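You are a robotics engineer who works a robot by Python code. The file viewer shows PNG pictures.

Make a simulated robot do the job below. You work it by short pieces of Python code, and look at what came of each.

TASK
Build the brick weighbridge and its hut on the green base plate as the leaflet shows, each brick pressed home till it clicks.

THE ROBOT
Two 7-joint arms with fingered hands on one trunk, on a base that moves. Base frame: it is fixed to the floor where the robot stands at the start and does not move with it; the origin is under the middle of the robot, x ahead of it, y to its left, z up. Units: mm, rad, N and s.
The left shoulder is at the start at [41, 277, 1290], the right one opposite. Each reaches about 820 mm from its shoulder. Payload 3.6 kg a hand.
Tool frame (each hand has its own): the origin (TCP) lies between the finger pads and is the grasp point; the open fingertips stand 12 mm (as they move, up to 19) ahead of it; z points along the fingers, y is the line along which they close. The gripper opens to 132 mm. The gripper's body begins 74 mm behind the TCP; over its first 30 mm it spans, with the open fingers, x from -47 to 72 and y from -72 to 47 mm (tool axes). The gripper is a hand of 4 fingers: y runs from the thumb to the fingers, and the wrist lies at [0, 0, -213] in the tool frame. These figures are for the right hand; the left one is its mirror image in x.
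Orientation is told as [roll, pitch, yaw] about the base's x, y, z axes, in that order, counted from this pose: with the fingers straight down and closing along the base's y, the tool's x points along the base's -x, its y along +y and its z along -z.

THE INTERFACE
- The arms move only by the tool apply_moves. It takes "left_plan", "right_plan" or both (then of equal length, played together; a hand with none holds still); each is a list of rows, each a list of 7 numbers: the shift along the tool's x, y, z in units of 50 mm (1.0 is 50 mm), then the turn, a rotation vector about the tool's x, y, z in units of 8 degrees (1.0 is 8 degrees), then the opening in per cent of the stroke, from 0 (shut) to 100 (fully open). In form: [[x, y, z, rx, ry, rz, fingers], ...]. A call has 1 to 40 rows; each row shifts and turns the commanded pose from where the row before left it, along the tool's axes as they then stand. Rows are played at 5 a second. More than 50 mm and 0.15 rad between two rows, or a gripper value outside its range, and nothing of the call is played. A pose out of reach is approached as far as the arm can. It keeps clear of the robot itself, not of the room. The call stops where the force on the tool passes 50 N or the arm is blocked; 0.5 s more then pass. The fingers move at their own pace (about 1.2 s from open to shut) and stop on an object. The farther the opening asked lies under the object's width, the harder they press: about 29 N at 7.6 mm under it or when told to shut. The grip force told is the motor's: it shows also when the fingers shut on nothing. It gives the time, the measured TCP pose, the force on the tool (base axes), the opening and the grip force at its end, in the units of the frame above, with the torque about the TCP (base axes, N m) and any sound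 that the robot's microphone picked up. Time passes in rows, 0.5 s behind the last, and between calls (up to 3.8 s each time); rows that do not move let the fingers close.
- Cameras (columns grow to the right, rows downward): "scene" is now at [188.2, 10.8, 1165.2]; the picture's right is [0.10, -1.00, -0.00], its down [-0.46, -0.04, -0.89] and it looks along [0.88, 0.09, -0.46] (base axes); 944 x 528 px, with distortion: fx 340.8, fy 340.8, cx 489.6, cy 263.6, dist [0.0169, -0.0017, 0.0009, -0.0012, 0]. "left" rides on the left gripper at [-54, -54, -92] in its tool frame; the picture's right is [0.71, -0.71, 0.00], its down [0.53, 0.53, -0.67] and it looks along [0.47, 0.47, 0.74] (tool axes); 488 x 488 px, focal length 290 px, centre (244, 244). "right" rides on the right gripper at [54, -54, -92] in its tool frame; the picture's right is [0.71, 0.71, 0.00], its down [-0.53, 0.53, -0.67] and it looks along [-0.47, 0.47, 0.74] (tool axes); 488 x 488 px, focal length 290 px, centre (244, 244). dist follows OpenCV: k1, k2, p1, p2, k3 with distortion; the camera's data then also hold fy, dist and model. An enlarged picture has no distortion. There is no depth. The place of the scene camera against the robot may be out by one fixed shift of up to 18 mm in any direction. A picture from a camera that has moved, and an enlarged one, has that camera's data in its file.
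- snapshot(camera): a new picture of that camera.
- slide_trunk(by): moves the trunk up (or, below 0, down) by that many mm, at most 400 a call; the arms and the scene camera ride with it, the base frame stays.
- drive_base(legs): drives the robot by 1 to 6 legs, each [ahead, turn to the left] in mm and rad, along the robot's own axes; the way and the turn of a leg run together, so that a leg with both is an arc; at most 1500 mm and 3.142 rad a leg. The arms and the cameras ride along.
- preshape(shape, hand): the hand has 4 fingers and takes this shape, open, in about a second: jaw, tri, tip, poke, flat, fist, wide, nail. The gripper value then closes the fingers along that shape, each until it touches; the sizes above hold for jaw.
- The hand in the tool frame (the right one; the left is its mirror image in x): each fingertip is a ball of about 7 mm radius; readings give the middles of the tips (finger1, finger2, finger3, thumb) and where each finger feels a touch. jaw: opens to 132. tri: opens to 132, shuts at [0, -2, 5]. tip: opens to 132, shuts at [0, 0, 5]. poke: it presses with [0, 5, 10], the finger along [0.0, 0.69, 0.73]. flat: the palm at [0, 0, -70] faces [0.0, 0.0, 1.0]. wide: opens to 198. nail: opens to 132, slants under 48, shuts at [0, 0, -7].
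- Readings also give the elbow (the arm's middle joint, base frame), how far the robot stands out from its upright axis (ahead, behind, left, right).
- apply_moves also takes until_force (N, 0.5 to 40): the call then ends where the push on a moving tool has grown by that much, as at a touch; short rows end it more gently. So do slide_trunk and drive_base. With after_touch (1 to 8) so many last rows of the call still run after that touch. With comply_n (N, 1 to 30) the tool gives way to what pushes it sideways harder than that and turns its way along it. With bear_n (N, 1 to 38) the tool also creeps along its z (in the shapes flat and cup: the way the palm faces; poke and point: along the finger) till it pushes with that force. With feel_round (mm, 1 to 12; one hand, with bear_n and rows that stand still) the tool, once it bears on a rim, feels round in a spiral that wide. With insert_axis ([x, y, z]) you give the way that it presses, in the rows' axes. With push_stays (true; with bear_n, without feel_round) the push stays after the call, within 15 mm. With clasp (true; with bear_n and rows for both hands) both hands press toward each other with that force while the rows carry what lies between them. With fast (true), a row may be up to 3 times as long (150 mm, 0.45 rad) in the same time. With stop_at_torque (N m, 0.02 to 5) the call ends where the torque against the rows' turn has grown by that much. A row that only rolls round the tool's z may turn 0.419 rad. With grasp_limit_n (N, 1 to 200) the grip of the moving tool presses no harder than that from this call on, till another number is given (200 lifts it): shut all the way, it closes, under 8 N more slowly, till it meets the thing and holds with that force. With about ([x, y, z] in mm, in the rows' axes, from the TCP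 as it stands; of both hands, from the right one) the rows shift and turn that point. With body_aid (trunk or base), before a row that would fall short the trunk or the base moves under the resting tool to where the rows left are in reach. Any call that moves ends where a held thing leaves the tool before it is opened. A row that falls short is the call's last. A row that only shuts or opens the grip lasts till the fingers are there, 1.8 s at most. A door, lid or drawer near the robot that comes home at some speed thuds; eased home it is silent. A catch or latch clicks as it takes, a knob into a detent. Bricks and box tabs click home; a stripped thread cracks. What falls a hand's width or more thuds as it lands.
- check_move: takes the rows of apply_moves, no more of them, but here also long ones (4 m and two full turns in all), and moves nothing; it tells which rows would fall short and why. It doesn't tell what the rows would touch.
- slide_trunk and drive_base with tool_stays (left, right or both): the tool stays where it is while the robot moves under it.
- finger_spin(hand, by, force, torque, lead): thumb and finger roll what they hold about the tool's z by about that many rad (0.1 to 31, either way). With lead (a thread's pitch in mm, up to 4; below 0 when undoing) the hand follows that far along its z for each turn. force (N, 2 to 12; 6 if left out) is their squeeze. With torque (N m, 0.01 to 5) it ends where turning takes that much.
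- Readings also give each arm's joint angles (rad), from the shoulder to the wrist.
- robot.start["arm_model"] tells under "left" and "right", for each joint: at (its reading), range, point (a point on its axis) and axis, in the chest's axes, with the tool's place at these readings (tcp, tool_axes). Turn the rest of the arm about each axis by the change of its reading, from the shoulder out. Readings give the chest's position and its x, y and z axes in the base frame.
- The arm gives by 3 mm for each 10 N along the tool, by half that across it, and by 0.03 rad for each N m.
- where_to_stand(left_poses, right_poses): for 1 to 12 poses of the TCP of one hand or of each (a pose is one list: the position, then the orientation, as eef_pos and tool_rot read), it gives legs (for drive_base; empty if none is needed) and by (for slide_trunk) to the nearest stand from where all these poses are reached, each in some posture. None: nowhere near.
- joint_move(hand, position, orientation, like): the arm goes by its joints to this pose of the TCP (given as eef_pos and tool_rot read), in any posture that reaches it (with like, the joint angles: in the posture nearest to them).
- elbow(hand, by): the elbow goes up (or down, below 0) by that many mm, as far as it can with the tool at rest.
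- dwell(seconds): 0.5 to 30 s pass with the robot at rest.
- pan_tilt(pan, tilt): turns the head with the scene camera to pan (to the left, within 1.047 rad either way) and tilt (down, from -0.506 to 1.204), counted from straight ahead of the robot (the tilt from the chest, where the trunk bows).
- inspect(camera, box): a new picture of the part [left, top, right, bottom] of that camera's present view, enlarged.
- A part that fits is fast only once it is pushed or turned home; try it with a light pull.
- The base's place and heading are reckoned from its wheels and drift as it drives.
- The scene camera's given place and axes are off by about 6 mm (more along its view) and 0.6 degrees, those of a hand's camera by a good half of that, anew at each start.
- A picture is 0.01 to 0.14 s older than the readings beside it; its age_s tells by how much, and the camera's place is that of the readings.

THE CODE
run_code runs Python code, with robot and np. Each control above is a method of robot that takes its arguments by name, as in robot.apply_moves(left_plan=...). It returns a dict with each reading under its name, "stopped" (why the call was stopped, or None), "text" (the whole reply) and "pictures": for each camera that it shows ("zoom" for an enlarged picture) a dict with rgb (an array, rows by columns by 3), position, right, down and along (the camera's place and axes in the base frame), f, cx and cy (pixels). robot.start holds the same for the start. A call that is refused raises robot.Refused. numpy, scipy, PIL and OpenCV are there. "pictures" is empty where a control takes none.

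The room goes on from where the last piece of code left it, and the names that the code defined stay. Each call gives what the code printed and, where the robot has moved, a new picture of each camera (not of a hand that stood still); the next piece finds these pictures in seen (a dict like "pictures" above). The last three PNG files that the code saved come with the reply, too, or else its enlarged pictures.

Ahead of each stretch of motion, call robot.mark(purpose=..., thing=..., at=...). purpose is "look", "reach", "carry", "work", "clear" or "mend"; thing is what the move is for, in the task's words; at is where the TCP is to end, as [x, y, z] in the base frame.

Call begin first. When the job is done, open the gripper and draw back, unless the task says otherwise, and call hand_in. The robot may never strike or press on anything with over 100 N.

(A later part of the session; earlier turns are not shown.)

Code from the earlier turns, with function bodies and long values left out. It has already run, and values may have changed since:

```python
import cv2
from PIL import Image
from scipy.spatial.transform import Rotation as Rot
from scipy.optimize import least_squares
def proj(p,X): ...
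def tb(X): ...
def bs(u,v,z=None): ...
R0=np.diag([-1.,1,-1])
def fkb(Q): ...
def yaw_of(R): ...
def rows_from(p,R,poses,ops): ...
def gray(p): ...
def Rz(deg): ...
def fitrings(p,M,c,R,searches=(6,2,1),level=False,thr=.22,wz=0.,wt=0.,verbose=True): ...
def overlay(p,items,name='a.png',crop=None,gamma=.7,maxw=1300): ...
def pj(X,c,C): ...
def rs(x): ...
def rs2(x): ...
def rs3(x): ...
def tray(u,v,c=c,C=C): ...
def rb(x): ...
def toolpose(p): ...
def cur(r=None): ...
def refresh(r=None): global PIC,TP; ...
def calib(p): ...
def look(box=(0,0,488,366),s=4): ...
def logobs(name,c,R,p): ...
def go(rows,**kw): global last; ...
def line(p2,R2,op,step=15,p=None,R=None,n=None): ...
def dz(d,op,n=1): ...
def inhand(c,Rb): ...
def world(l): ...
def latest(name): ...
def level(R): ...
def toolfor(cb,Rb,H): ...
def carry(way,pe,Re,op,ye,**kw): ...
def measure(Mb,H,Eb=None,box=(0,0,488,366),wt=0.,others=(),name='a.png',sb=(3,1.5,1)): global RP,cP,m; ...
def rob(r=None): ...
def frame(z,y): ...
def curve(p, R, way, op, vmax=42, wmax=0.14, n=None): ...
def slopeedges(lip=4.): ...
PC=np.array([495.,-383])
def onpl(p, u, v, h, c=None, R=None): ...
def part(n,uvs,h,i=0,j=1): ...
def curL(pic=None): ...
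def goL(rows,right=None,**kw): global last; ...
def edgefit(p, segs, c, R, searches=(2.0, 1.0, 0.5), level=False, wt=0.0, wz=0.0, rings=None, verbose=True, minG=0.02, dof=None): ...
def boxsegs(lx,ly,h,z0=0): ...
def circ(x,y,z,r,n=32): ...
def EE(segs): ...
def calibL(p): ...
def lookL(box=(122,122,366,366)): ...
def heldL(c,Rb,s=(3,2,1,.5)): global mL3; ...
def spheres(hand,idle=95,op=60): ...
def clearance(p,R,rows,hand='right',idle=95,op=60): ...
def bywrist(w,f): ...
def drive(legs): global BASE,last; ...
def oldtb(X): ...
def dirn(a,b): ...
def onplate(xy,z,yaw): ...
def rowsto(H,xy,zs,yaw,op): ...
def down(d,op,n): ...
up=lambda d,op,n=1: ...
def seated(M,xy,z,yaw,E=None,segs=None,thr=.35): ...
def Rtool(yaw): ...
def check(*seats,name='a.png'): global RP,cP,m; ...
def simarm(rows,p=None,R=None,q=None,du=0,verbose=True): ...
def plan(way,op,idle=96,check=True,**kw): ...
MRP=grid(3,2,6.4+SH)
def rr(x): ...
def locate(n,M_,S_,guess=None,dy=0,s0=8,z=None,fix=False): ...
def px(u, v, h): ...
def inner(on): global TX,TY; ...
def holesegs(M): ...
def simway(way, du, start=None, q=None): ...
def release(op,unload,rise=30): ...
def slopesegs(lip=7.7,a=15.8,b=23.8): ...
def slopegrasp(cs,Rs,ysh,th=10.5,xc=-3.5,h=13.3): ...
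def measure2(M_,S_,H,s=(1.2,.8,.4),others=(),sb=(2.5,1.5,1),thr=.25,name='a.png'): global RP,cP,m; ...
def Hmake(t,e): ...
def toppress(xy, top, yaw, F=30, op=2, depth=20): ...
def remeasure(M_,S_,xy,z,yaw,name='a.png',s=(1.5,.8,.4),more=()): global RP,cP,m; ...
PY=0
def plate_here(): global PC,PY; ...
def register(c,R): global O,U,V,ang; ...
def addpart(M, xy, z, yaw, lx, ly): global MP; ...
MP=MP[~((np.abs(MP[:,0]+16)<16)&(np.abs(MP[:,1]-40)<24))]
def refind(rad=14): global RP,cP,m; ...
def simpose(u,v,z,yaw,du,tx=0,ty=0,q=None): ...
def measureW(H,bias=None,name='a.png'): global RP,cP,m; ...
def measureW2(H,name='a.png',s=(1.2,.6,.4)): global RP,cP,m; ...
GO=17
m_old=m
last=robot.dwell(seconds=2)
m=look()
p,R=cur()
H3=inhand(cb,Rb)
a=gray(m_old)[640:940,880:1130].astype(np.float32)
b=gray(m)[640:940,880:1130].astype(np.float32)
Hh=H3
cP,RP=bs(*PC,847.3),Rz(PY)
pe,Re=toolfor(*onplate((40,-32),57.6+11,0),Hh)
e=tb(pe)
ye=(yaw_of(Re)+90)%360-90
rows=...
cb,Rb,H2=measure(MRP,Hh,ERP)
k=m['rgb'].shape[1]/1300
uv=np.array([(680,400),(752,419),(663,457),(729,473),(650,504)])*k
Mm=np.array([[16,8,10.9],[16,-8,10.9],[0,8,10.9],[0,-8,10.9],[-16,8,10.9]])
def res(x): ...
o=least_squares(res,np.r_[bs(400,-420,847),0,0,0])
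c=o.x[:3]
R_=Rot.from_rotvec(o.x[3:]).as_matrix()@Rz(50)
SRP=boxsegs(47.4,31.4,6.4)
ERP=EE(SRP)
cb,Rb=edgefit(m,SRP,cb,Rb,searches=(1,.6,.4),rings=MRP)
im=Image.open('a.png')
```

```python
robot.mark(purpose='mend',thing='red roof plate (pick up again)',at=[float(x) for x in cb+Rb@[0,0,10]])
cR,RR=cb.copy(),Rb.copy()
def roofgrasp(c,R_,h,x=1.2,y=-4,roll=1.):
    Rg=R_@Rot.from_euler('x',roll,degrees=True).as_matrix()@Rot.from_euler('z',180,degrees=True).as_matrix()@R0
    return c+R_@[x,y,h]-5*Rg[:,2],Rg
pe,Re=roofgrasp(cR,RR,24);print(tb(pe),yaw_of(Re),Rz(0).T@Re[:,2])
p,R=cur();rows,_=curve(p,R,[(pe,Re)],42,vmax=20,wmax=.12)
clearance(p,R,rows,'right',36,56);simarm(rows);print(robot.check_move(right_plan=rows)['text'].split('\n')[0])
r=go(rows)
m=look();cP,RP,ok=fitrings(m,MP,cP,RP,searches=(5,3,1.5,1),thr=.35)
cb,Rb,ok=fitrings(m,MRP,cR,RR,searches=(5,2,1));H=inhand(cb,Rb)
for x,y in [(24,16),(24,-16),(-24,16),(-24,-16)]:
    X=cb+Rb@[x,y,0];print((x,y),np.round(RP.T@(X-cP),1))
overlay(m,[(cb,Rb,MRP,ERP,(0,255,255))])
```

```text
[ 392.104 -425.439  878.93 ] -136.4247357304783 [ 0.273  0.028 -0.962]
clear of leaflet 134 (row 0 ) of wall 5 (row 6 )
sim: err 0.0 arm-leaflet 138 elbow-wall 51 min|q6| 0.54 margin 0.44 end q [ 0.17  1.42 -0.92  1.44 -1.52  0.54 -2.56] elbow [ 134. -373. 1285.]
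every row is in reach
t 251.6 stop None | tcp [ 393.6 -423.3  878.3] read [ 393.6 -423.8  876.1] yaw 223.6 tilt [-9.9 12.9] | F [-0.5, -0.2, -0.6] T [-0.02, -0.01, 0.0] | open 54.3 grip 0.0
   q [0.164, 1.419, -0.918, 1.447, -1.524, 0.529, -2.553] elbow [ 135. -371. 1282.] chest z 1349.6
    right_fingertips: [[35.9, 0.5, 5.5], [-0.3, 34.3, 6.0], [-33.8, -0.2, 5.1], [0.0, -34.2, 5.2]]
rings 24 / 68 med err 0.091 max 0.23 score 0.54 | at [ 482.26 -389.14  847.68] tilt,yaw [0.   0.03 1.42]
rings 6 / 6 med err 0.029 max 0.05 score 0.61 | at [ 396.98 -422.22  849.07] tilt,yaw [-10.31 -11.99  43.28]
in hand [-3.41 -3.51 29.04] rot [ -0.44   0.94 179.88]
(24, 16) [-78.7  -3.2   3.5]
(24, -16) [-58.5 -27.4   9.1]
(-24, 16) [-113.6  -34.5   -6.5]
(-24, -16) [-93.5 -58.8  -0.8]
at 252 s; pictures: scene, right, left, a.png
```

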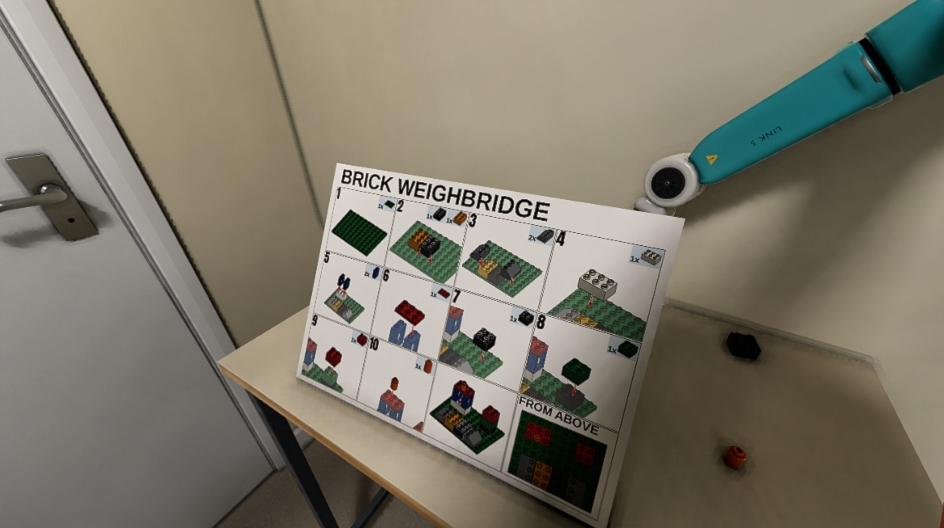

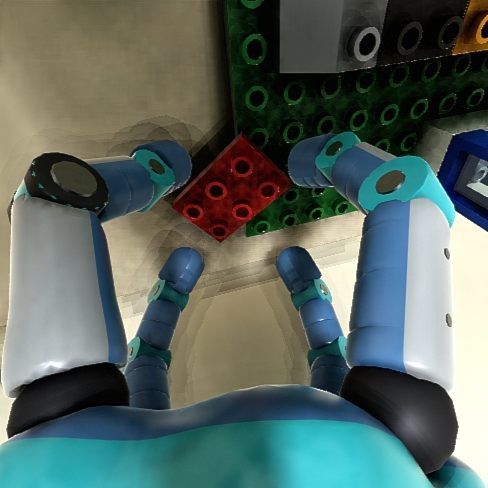

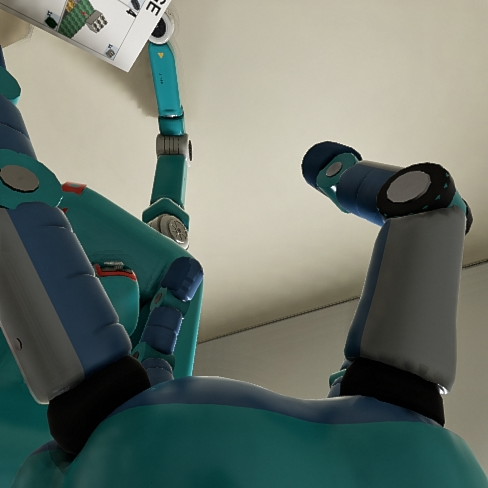

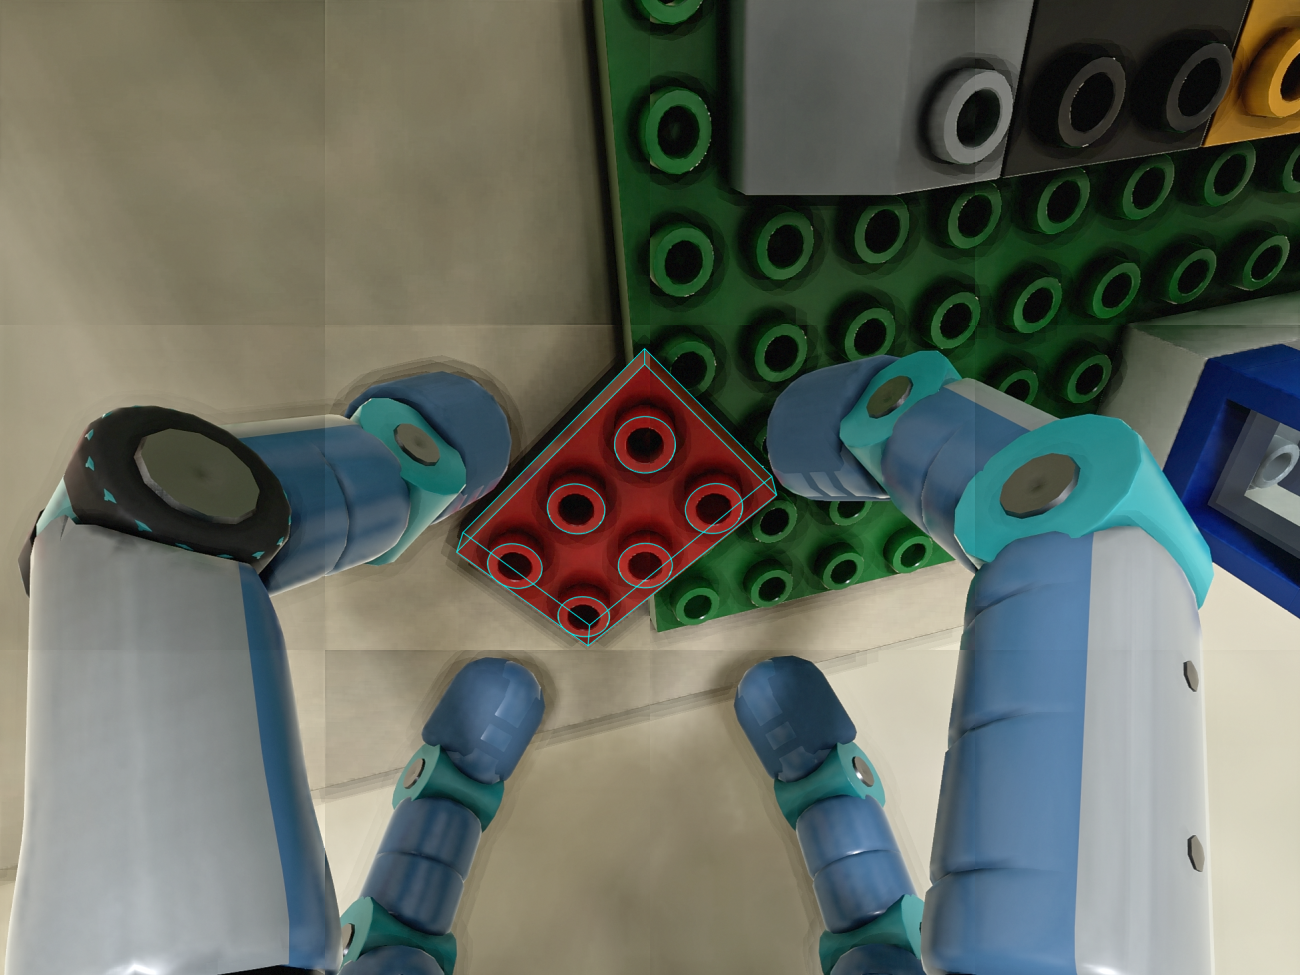

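```python
cR,RR=cb.copy(),Rb.copy()
def roofgrasp(c,R_,h,x=1.6,y=-4.3,roll=1.,pitch=2.):
    Rg=R_@Rot.from_euler('xy',[roll,pitch],degrees=True).as_matrix()@Rot.from_euler('z',180,degrees=True).as_matrix()@R0
    return c+R_@[x,y,h]-5*Rg[:,2],Rg
p,R=cur();r=go(rows_from(p,R,[roofgrasp(cR,RR,h) for h in (20,16,12.5,10,8,7,6,5,4,3,2)],[42]*11),until_force=3)
m=look();cb,Rb,ok=fitrings(m,MRP,cR,RR,searches=(4,2,1));H=inhand(cb,Rb)
p,R=cur();print([np.round(Rb.T@(p+R@np.array(x)-cb),1).tolist() for x in last['right_fingertips']])
overlay(m,[(cb,Rb,MRP,ERP,(0,255,255))])
```

```text
t 254.3 stop stopped in row 11 (right hand): the force on the tool changed by as much as was asked; the commanded pose now lies on the row's line, as far along as the tool got | tcp [ 398.4 -426.4  860. ] read [ 398.1 -425.7  858.6] yaw 222.9 tilt [-9.3  9.6] | F [-0.9, 0.8, 1.4] T [-0.02, 0.04, 0.01] | open 54.8 grip 0.0
   q [0.223, 1.356, -0.962, 1.382, -1.623, 0.578, -2.478] elbow [ 146. -368. 1269.] chest z 1349.6
    right_fingertips: [[35.9, 0.5, 5.5], [-0.3, 34.3, 6.0], [-33.8, -0.2, 5.1], [0.0, -34.2, 5.2]]
    right_touch: [-, -, [-34.0, -3.2, 13.4], -]
    stopped in row 11 (right hand): the force on the tool changed by as much as was asked; the commanded pose now lies on the row's line, as far along as the tool got
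rings 6 / 6 med err 0.03 max 0.04 score 0.58 | at [ 397.15 -423.43  849.23] tilt,yaw [-10.45 -11.96  43.25]
in hand [-0.71 -4.78 10.13] rot [ -1.06  -2.32 179.95]
[[36.8, -5.3, 3.0], [0.6, -39.2, 3.4], [-32.9, -4.7, 6.3], [0.9, 29.3, 5.4]]
at 254 s; pictures: scene, right, a.png
```

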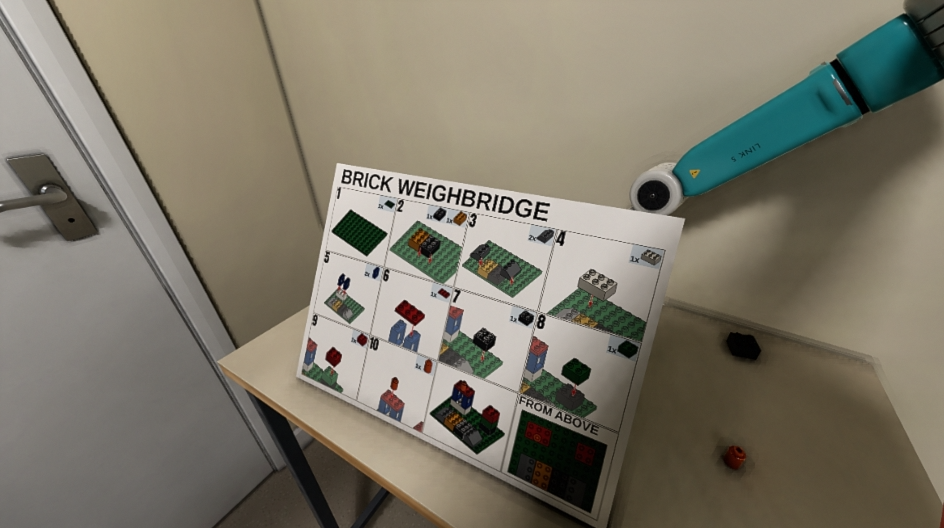

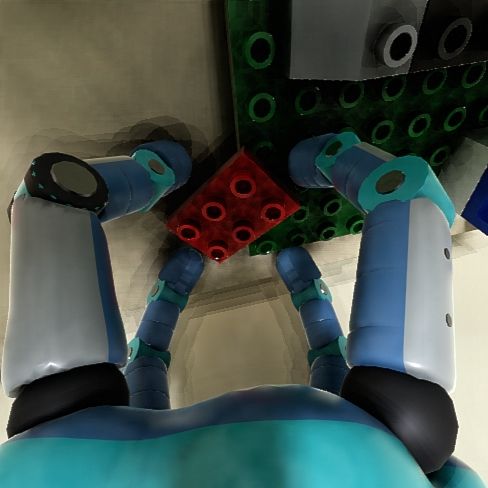

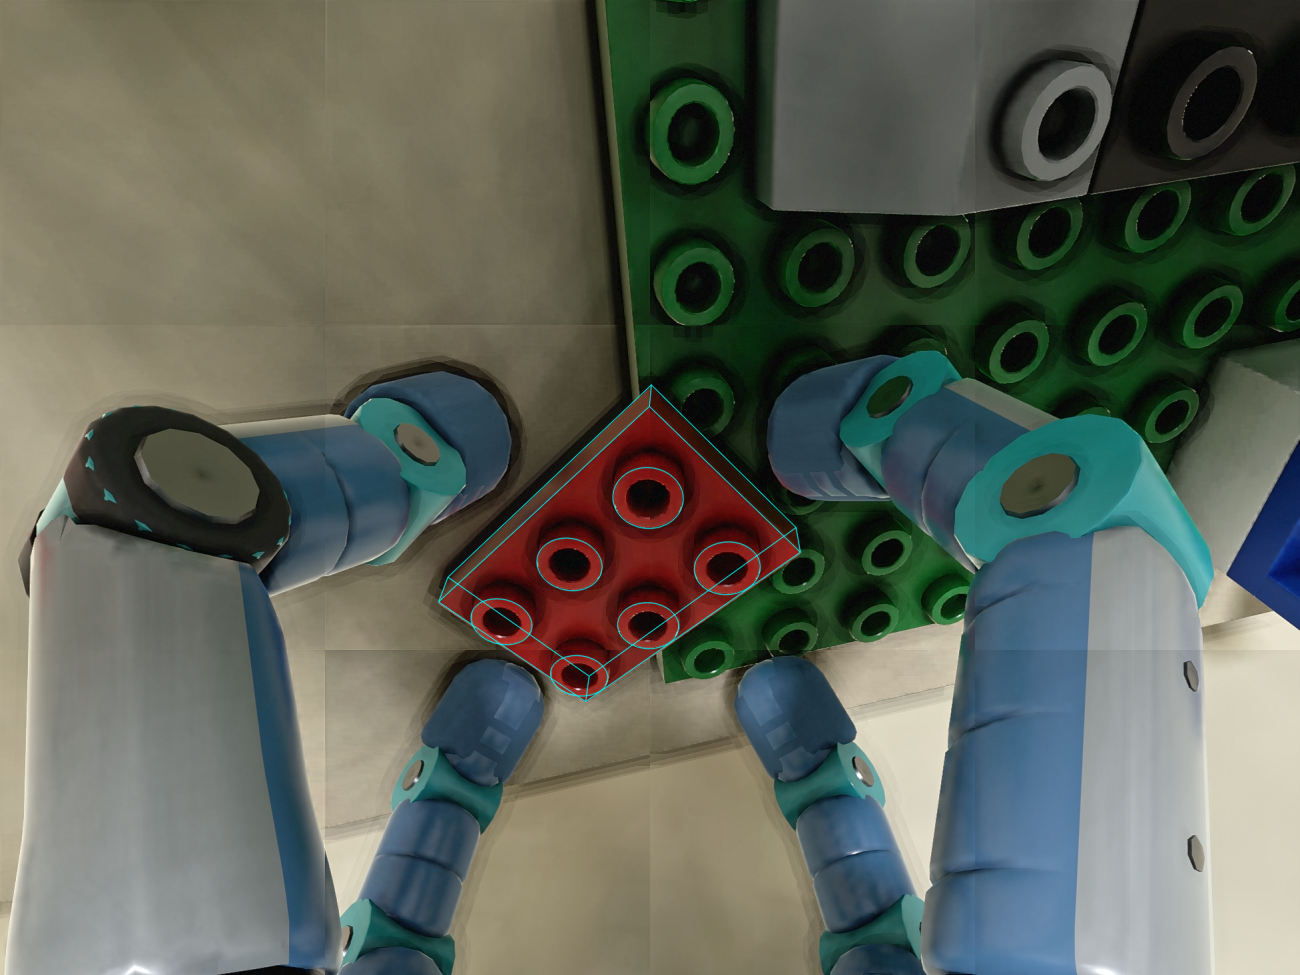

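```python
GO=32
r=go([[0,0,.6/50,0,0,0,36],[0,0,.6/50,0,0,0,GO],[0,0,0,0,0,0,GO]],grasp_limit_n=10)
def roofstate(H,name='a.png'):
    global m
    m=look();p,R=cur();cb,Rb,ok=fitrings(m,MRP,p+R@H[0],R@H[1],searches=(4,2,1));H=inhand(cb,Rb)
    print('tips ',[np.round(Rb.T@(p+R@np.array(x)-cb),1).tolist() for x in last['right_fingertips']])
    print('touch',[None if x is None else np.round(Rb.T@(p+R@np.array(x)-cb),1).tolist() for x in last.get('right_touch') or []])
    overlay(m,[(cb,Rb,MRP,ERP,(0,255,255))],name);return H
Hh=roofstate(H)
```

```text
t 255.6 stop None | tcp [ 397.6 -425.   859.2] read [ 397.1 -426.1  857.7] yaw 222.9 tilt [-9.3  9.7] | F [-0.8, -0.4, 2.6] T [0.0, -0.03, -0.02] | open 44.0 grip 7.4
   q [0.22, 1.353, -0.962, 1.381, -1.623, 0.574, -2.48] elbow [ 146. -368. 1269.] chest z 1349.6
    right_fingertips: [[28.2, 0.0, 3.7], [0.0, 18.4, 2.0], [-28.2, -0.5, 3.8], [0.0, -25.3, 3.3]]
    right_touch: [[24.2, 0.3, 4.4], [0.4, 11.8, 1.7], [-24.2, -0.2, 3.9], [-0.5, -18.6, 3.5]]
rings 6 / 6 med err 0.027 max 0.04 score 0.6 | at [ 396.9  -422.78  850.62] tilt,yaw [ -9.27 -11.46  43.45]
in hand [-0.44 -3.49  8.21] rot [   0.1    -1.78 -179.73]
tips  [[28.7, -3.6, 3.6], [0.5, -21.9, 6.2], [-27.6, -2.9, 5.3], [0.7, 21.8, 4.9]]
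touch [[24.7, -3.9, 3.1], [1.0, -15.3, 6.5], [-23.6, -3.2, 5.1], [0.2, 15.1, 4.7]]
at 256 s; pictures: scene, right, a.png
```

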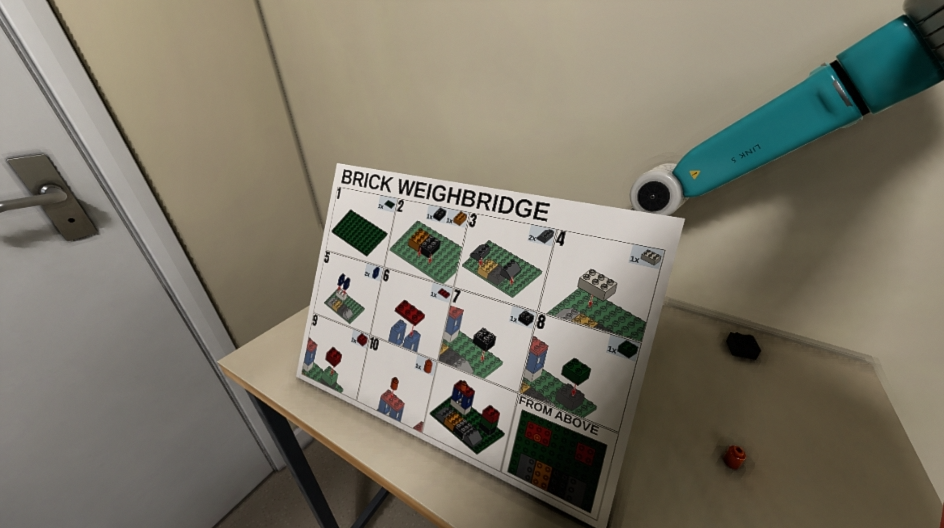

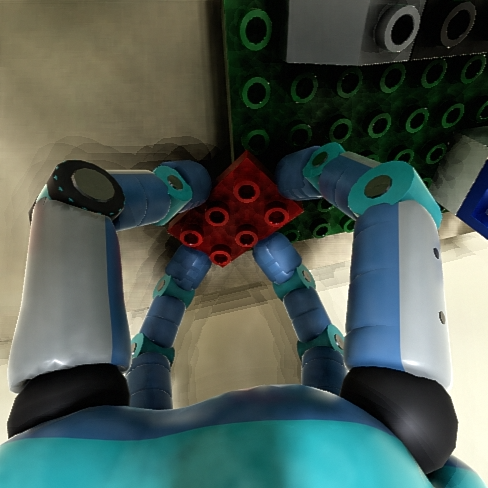

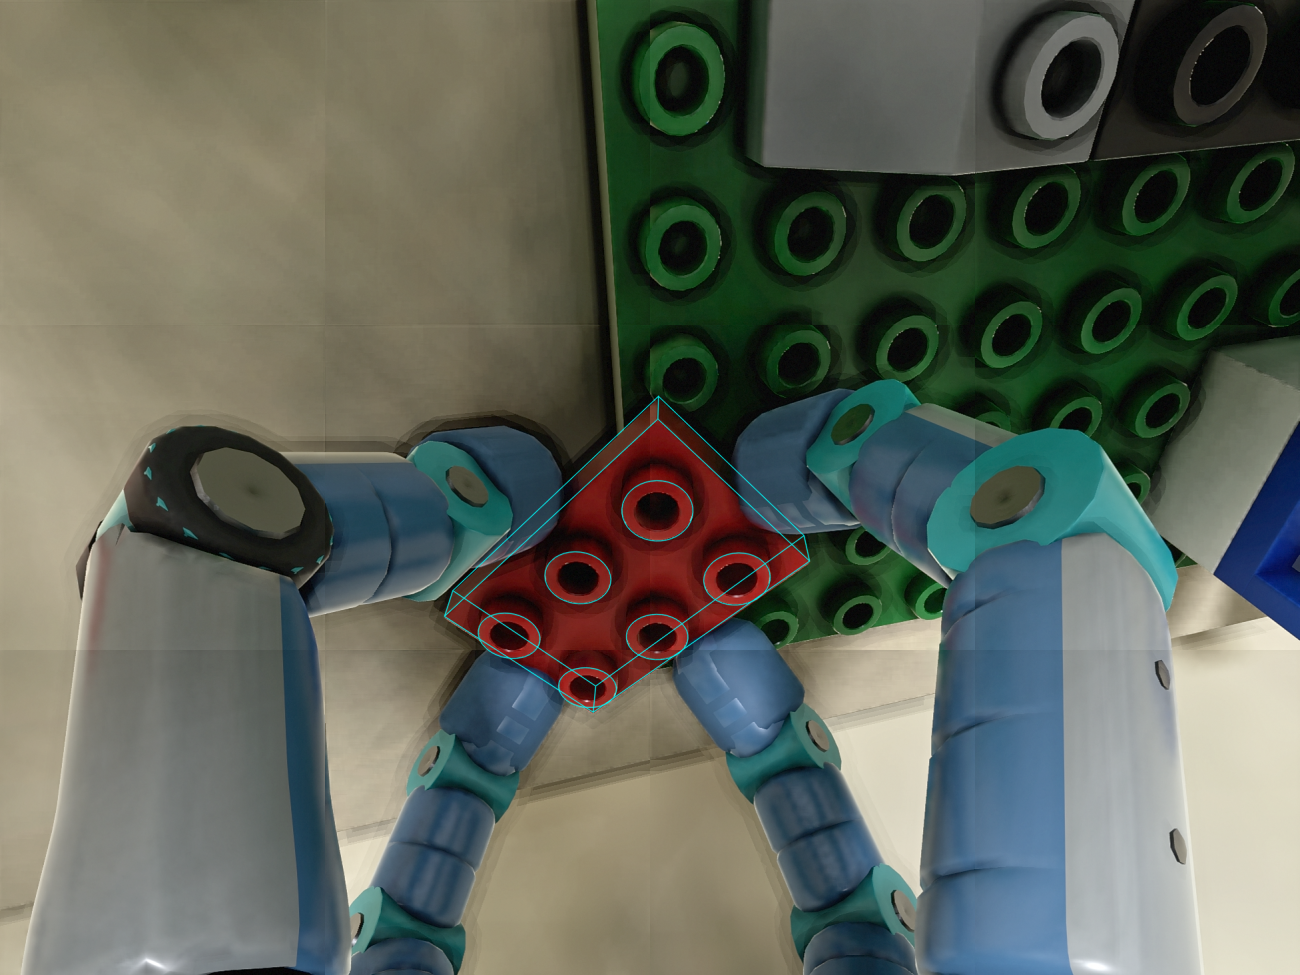

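```python
p,R=cur();t=tb(p)
pe,Re=toolfor(bs(402,-405,868),Rz(28),Hh)
rows,_=curve(p,R,[(p+[0,0,8],R),(pe,Re)],GO,vmax=8,wmax=.07)
r=go(rows)
Hh=roofstate(Hh)
```

```text
t 257.7 stop None | tcp [ 406.  -407.5  874.5] read [ 403.8 -408.   873.8] yaw 207.7 tilt [ 0. -2.] | F [0.5, 0.1, 0.2] T [0.02, 0.02, 0.03] | open 43.9 grip 7.5
   q [0.405, 1.309, -1.026, 1.372, -1.714, 0.946, -2.087] elbow [ 185. -366. 1269.] chest z 1349.6
    right_fingertips: [[28.2, 0.0, 3.7], [-1.0, 19.3, 2.8], [-28.9, 0.0, 4.0], [-0.4, -25.3, 2.9]]
    right_touch: [[22.9, 0.1, 3.8], -, [-23.3, -0.3, 3.9], [0.3, -18.4, 3.8]]
rings 6 / 6 med err 0.019 max 0.05 score 0.6 | at [ 403.72 -404.92  865.63] tilt,yaw [ 0.84  0.49 27.89]
in hand [-0.54 -3.36  8.89] rot [   0.8    -1.49 -179.77]
tips  [[28.8, -3.4, 4.5], [-0.4, -22.6, 6.4], [-28.2, -3.2, 5.7], [0.4, 22.0, 5.7]]
touch [[23.5, -3.5, 4.5], None, [-22.6, -2.9, 5.6], [1.0, 15.1, 4.9]]
at 258 s; pictures: scene, right, a.png
```

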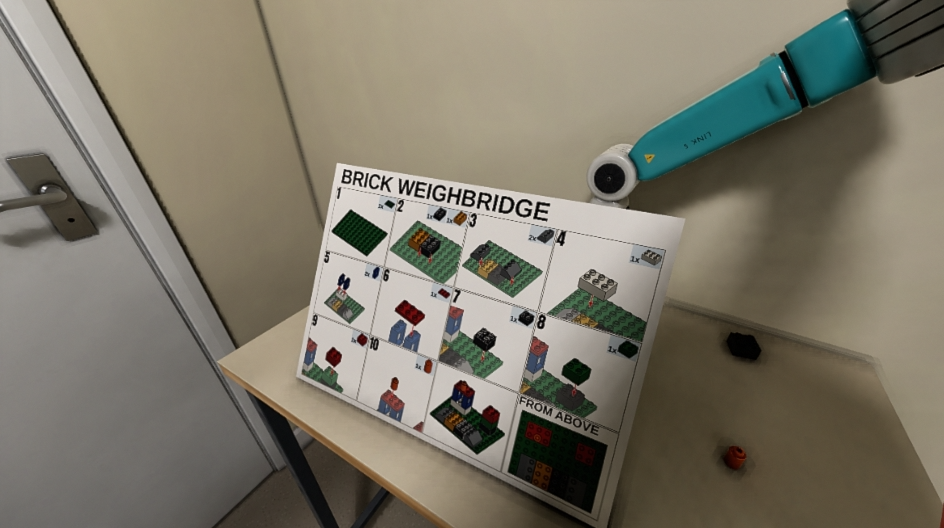

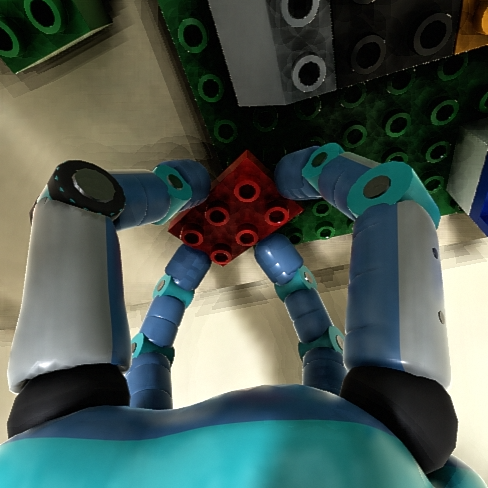

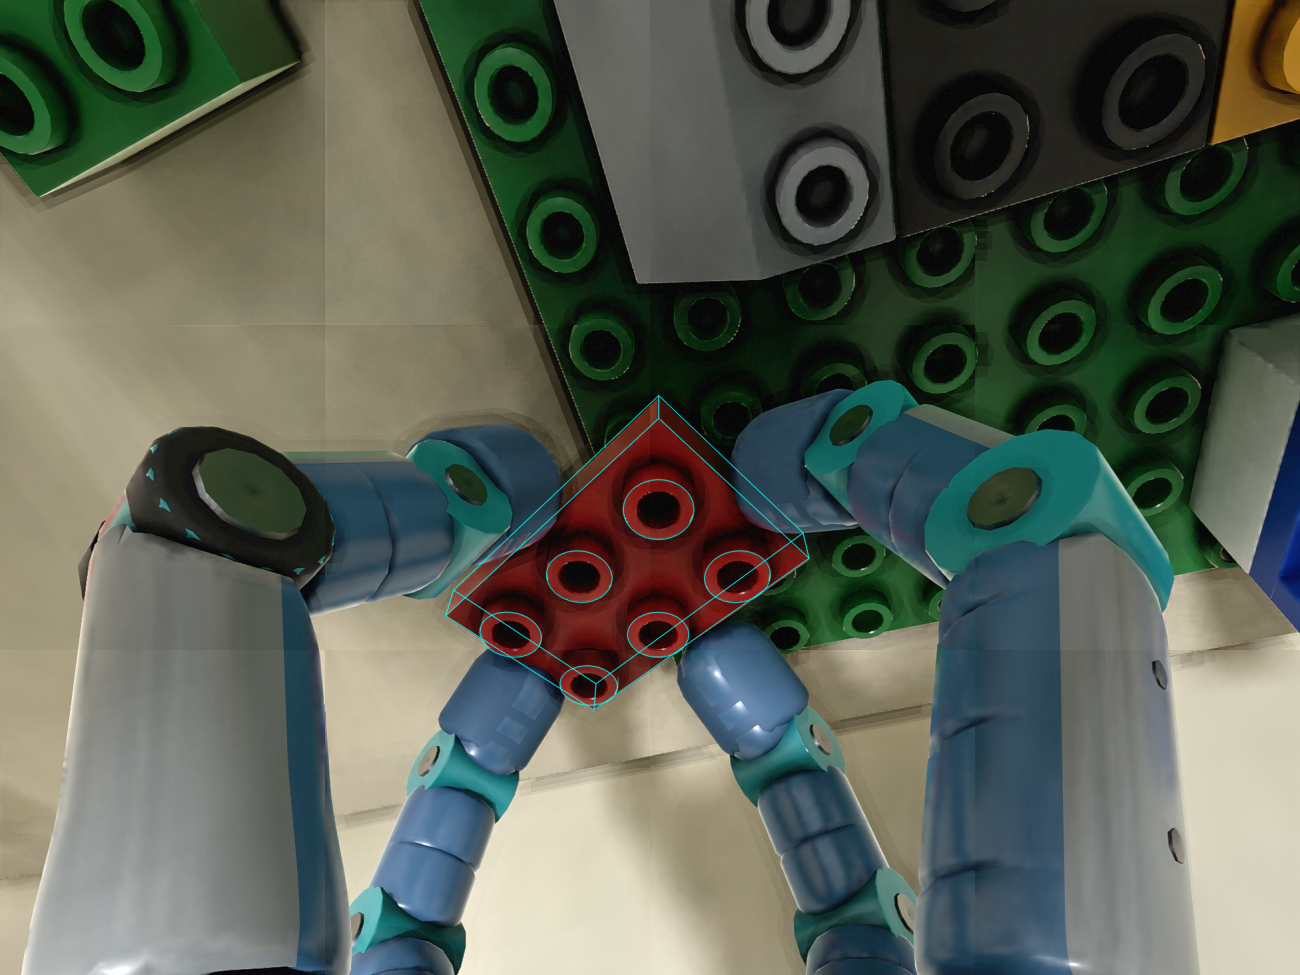

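```python
pe,Re=toolfor(*onplate((40,-32),57.6+9,0),Hh);e=tb(pe);ye=(yaw_of(Re)+90)%360-90;print(e,ye)
robot.mark(purpose='carry',thing='red roof plate',at=[float(x) for x in toolfor(*onplate((40,-32),57.6,0),Hh)[0]])
rows=plan([[425,-410,903,200],[462,-416,929,190],[e[0]-14,e[1],e[2]+5,ye],[e[0],e[1],e[2],ye]],GO,idle=30,endR=Re,vmax=14)
r=go(rows)
cb,Rb,H2=measure(MRP,Hh,ERP)
```

```text
[ 523.916 -423.355  923.169] 181.16398285884992
12 rows; clear of leaflet 142 (row 0 ) of wall 4 (row 10 )
sim: err 0.0 arm-leaflet 126 elbow-wall 60 min|q6| 0.96 margin 0.82 end q [ 0.71  1.08 -1.    0.96 -1.7   1.19 -1.79] elbow [ 278. -337. 1253.]
every row is in reach
t 260.6 stop None | tcp [ 523.4 -423.7  922.8] read [ 521.8 -423.7  922.1] yaw 181.2 tilt [-0.6 -1.4] | F [0.3, -0.4, -0.1] T [-0.05, 0.04, 0.04] | open 43.5 grip 3.7
   q [0.709, 1.093, -1.0, 0.974, -1.688, 1.185, -1.796] elbow [ 272. -340. 1252.] chest z 1349.6
    right_fingertips: [[28.0, -0.1, 4.6], [-1.0, 19.3, 2.8], [-28.9, 0.0, 4.0], [-0.4, -25.3, 2.9]]
    right_touch: [[23.8, -0.1, 4.9], -, [-24.0, 0.9, 4.2], [0.3, -19.6, 3.7]]
rings 32 / 68 med err 0.074 max 0.25 score 0.61 | at [ 480.42 -386.06  846.77] tilt,yaw [ 0.04  0.06 -0.66]
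rings 6 / 6 med err 0.026 max 0.06 score 0.54 | at [ 522.76 -420.47  913.67] tilt,yaw [1.16 0.12 1.34]
in hand [-0.35 -3.31  9.06] rot [   1.77   -1.3  -179.87]
on plate [ 42.67 -33.86  66.98] rot [1.11 0.06 2.  ]
at 261 s; pictures: scene, right, a.png
```

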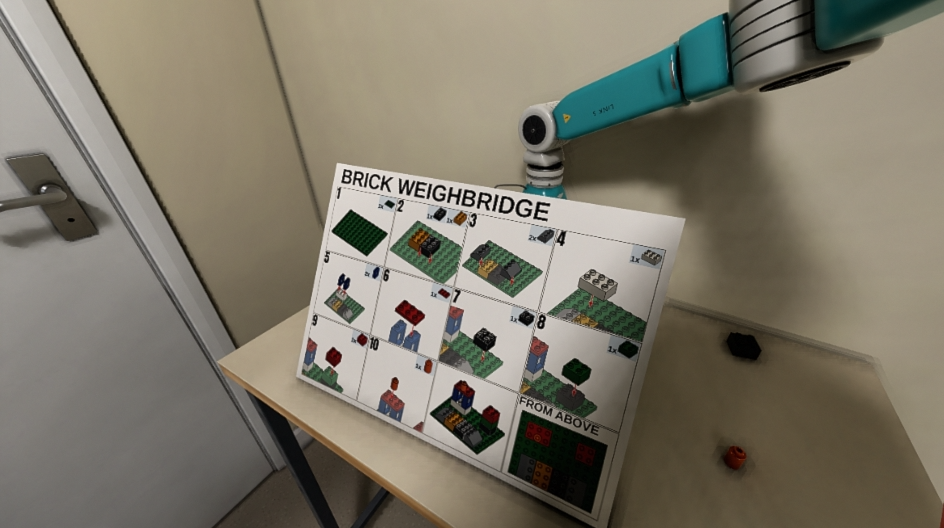

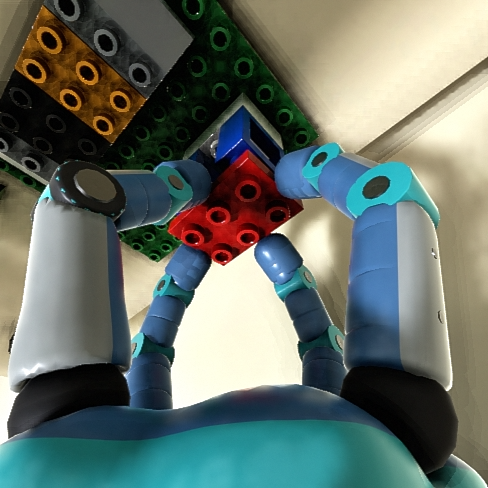

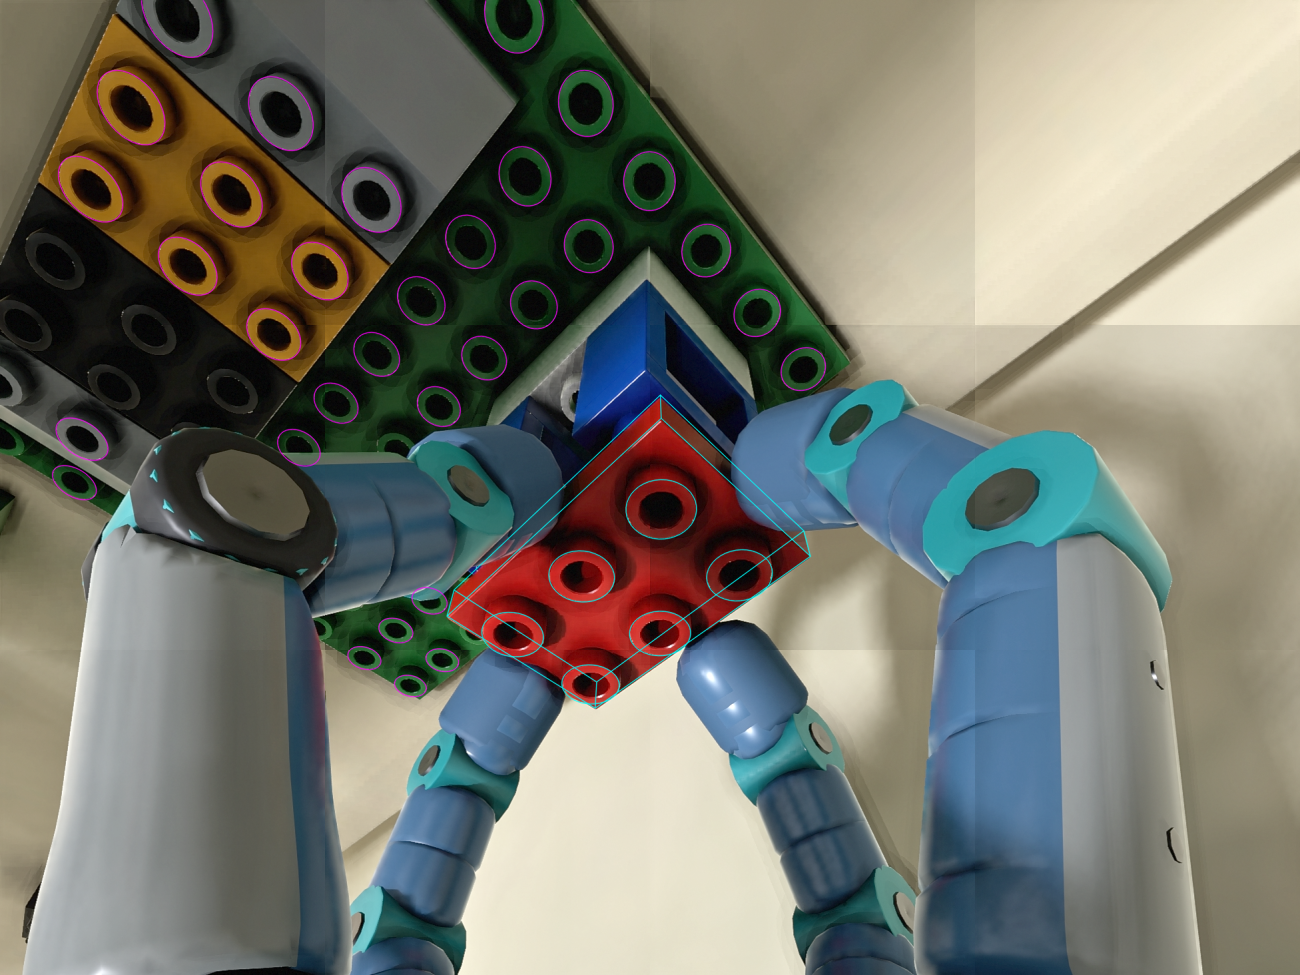

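```python
Hh=H2;plate_here()
r=go(rowsto(Hh,(40,-32),57.6+np.array([8,6.8,6.2]),0,GO))
cb,Rb,Hh=measure(MRP,Hh,ERP)
```

```text
plate at [ 480.4 -386.1] -0.66
t 261.5 stop stopped in row 2 (right hand): the held thing left the tool; the commanded pose is now the measured one | tcp [ 522.7 -423.4  921.9] read [ 522.3 -423.4  921.8] yaw 180.9 tilt [-0.8 -1.1] | F [-0.1, -0.6, -0.1] T [0.0, -0.01, 0.0] | open 43.5 grip 10.0
   q [0.705, 1.096, -1.0, 0.979, -1.691, 1.178, -1.784] elbow [ 274. -339. 1255.] chest z 1349.3
    right_fingertips: [[27.7, 0.2, 4.0], [0.0, 16.9, 0.9], [-27.6, 0.6, 4.7], [0.1, -23.2, 3.1]]
    right_touch: [[23.9, -0.6, 4.1], [-0.1, 12.7, 4.9], [-23.2, -0.1, 4.1], [-0.9, -19.7, 3.3]]
    stopped in row 2 (right hand): the held thing left the tool; the commanded pose is now the measured one
rings 31 / 68 med err 0.068 max 0.21 score 0.61 | at [ 479.55 -385.77  846.64] tilt,yaw [ 0.08 -0.02 -0.59]
rings 6 / 6 med err 0.022 max 0.18 score 0.54 | at [ 522.43 -420.07  913.39] tilt,yaw [ 3.9  -0.49  1.16]
in hand [-0.08 -3.4   8.49] rot [   4.66   -1.63 -179.78]
on plate [ 43.26 -33.76  66.77] rot [ 3.82 -0.47  1.75]
at 261 s; pictures: scene, a.png
```

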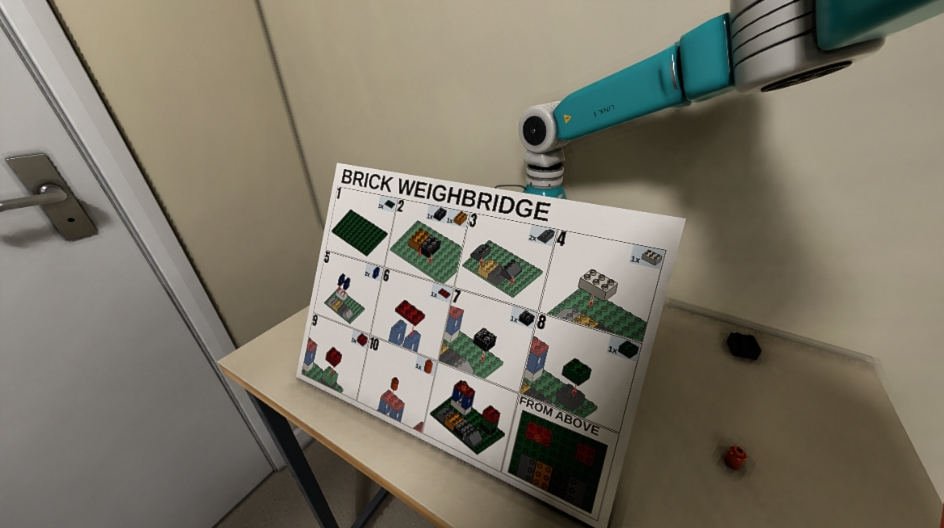

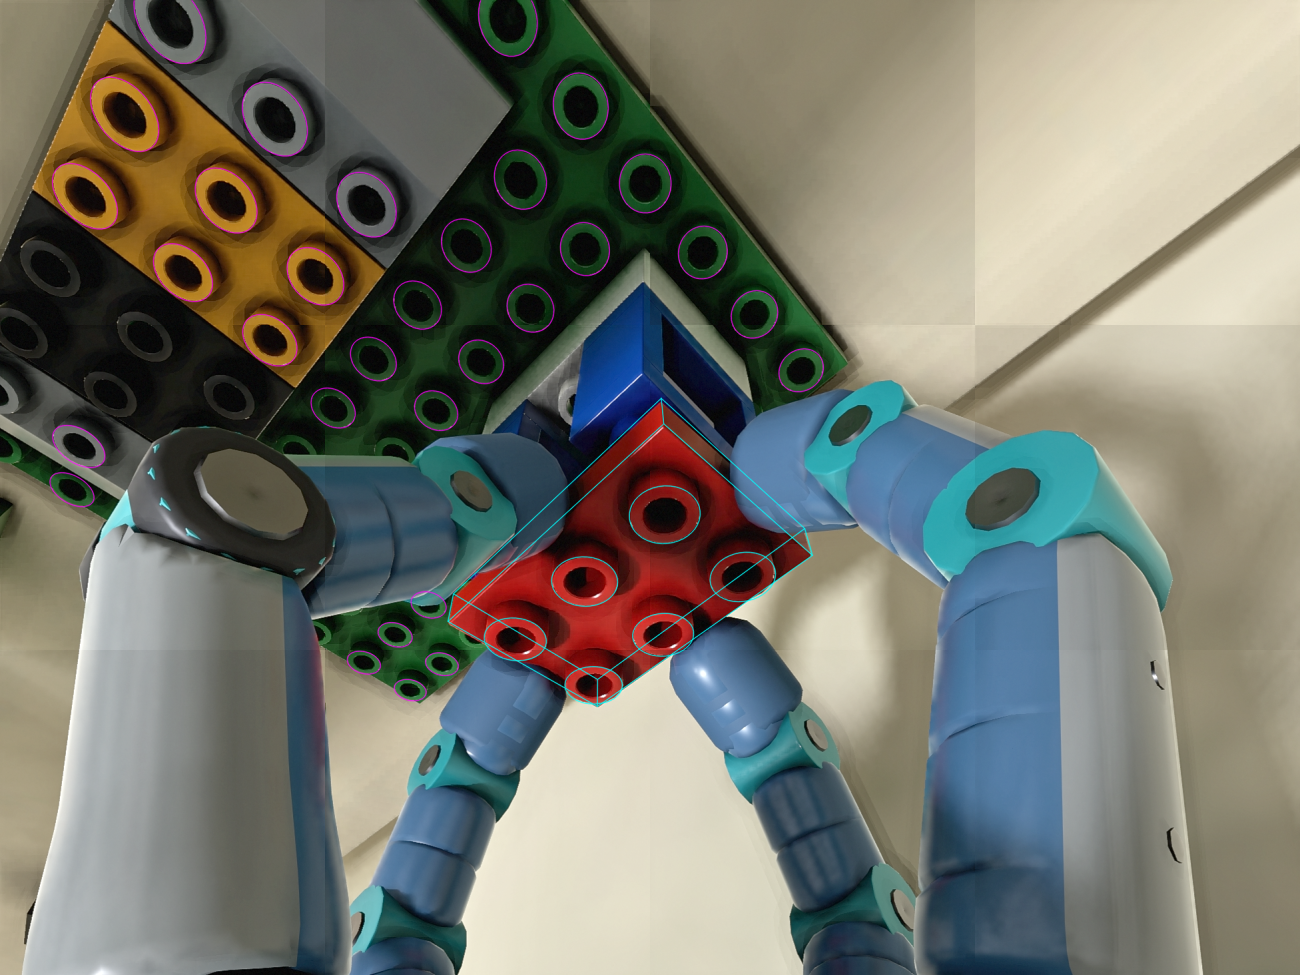

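```python
GO=25
r=go(rowsto(Hh,(40,-32),57.6+np.array([8,6.8,6.2]),0,GO),grasp_limit_n=8)
cb,Rb,Hh=measure(MRP,Hh,ERP)
```

```text
t 262.5 stop None | tcp [ 518.8 -421.4  919.6] read [ 519.4 -421.3  920.5] yaw 179.1 tilt [-4.4 -1.4] | F [-0.1, 0.2, 0.2] T [-0.03, -0.04, 0.0] | open 43.6 grip 8.1
   q [0.698, 1.115, -1.031, 1.063, -1.765, 1.159, -1.655] elbow [ 270. -344. 1257.] chest z 1349.3
    right_fingertips: [[27.7, 0.2, 4.0], [0.8, 17.7, 1.7], [-28.7, 0.1, 3.4], [0.0, -23.8, 2.9]]
    right_touch: [[23.7, -0.3, 3.7], [-0.2, 12.7, 4.1], [-23.9, -0.2, 3.2], [0.2, -18.8, 2.9]]
rings 30 / 68 med err 0.077 max 0.29 score 0.6 | at [ 479.98 -386.48  847.02] tilt,yaw [ 0.07 -0.05 -0.66]
rings 6 / 6 med err 0.033 max 0.11 score 0.53 | at [ 518.43 -418.67  910.76] tilt,yaw [-0.74 -0.1  -0.61]
in hand [-0.25 -3.35  8.58] rot [   3.65   -1.53 -179.87]
on plate [ 38.86 -31.67  63.75] rot [-0.81 -0.06  0.04]
at 263 s; pictures: scene, right, a.png
```

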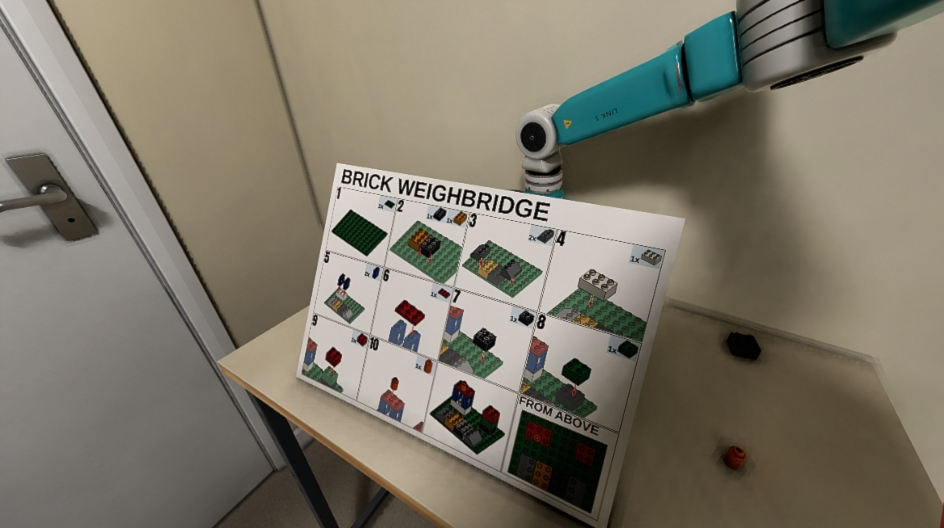

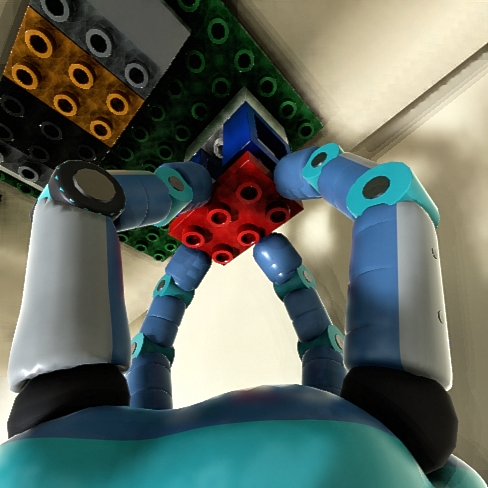

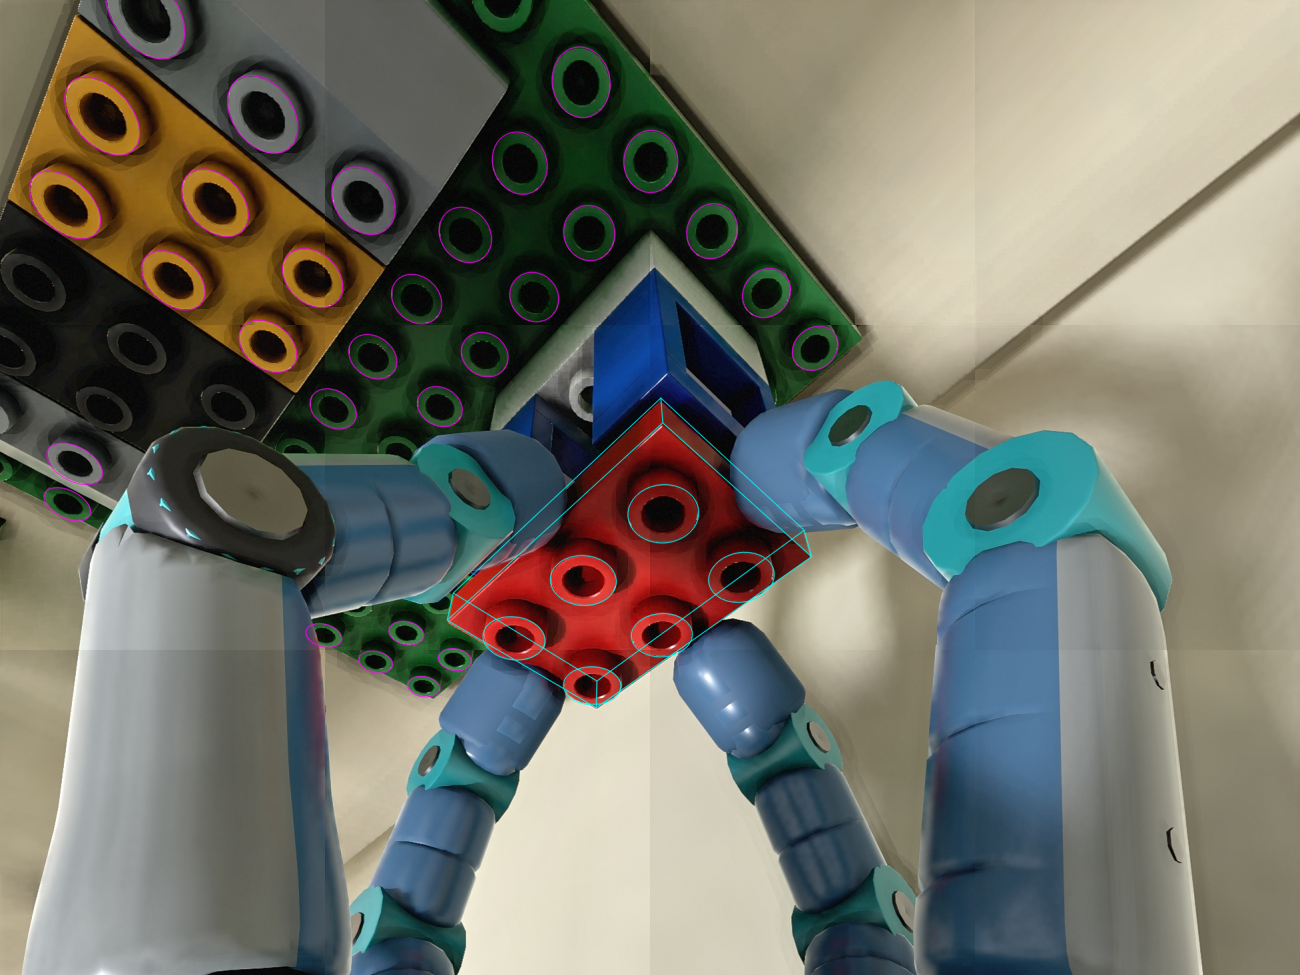

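```python
r=go(rowsto(Hh,(39.9,-32),57.6+np.array([6,5.7,5.2,4.5,3.8,3,2.2,1.4,.6,-.2,-1]),0,GO),until_force=3)
cb,Rb,Hh=measure(MRP,Hh,ERP)
```

```text
t 264.9 stop stopped in row 9 (right hand): the force on the tool changed by as much as was asked; the commanded pose now lies on the row's line, as far along as the tool got | tcp [ 520.2 -421.4  916.5] read [ 519.7 -422.1  916.8] yaw 179.2 tilt [-4.  -1.8] | F [0.3, 1.1, 2.2] T [0.01, 0.0, -0.01] | open 44.0 grip 8.2
   q [0.703, 1.096, -1.03, 1.025, -1.754, 1.162, -1.681] elbow [ 273. -340. 1255.] chest z 1349.4
    right_fingertips: [[27.7, 0.2, 4.0], [0.8, 17.7, 1.7], [-28.7, 0.1, 3.4], [0.0, -23.8, 2.9]]
    right_touch: [[23.5, -0.1, 4.0], [0.3, 12.7, 4.0], [-23.6, -0.3, 3.6], [0.2, -18.8, 3.1]]
    stopped in row 9 (right hand): the force on the tool changed by as much as was asked; the commanded pose now lies on the row's line, as far along as the tool got
rings 30 / 68 med err 0.072 max 0.17 score 0.6 | at [ 479.65 -386.26  847.14] tilt,yaw [ 0.02  0.06 -0.8 ]
rings 6 / 6 med err 0.028 max 0.08 score 0.52 | at [ 519.55 -418.59  908.42] tilt,yaw [-0.18 -0.03 -0.85]
in hand [-0.48 -3.35  7.88] rot [  3.8   -1.8  179.85]
on plate [ 40.29 -31.74  61.33] rot [-0.21 -0.09 -0.05]
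at 265 s; pictures: scene, right, a.png
```

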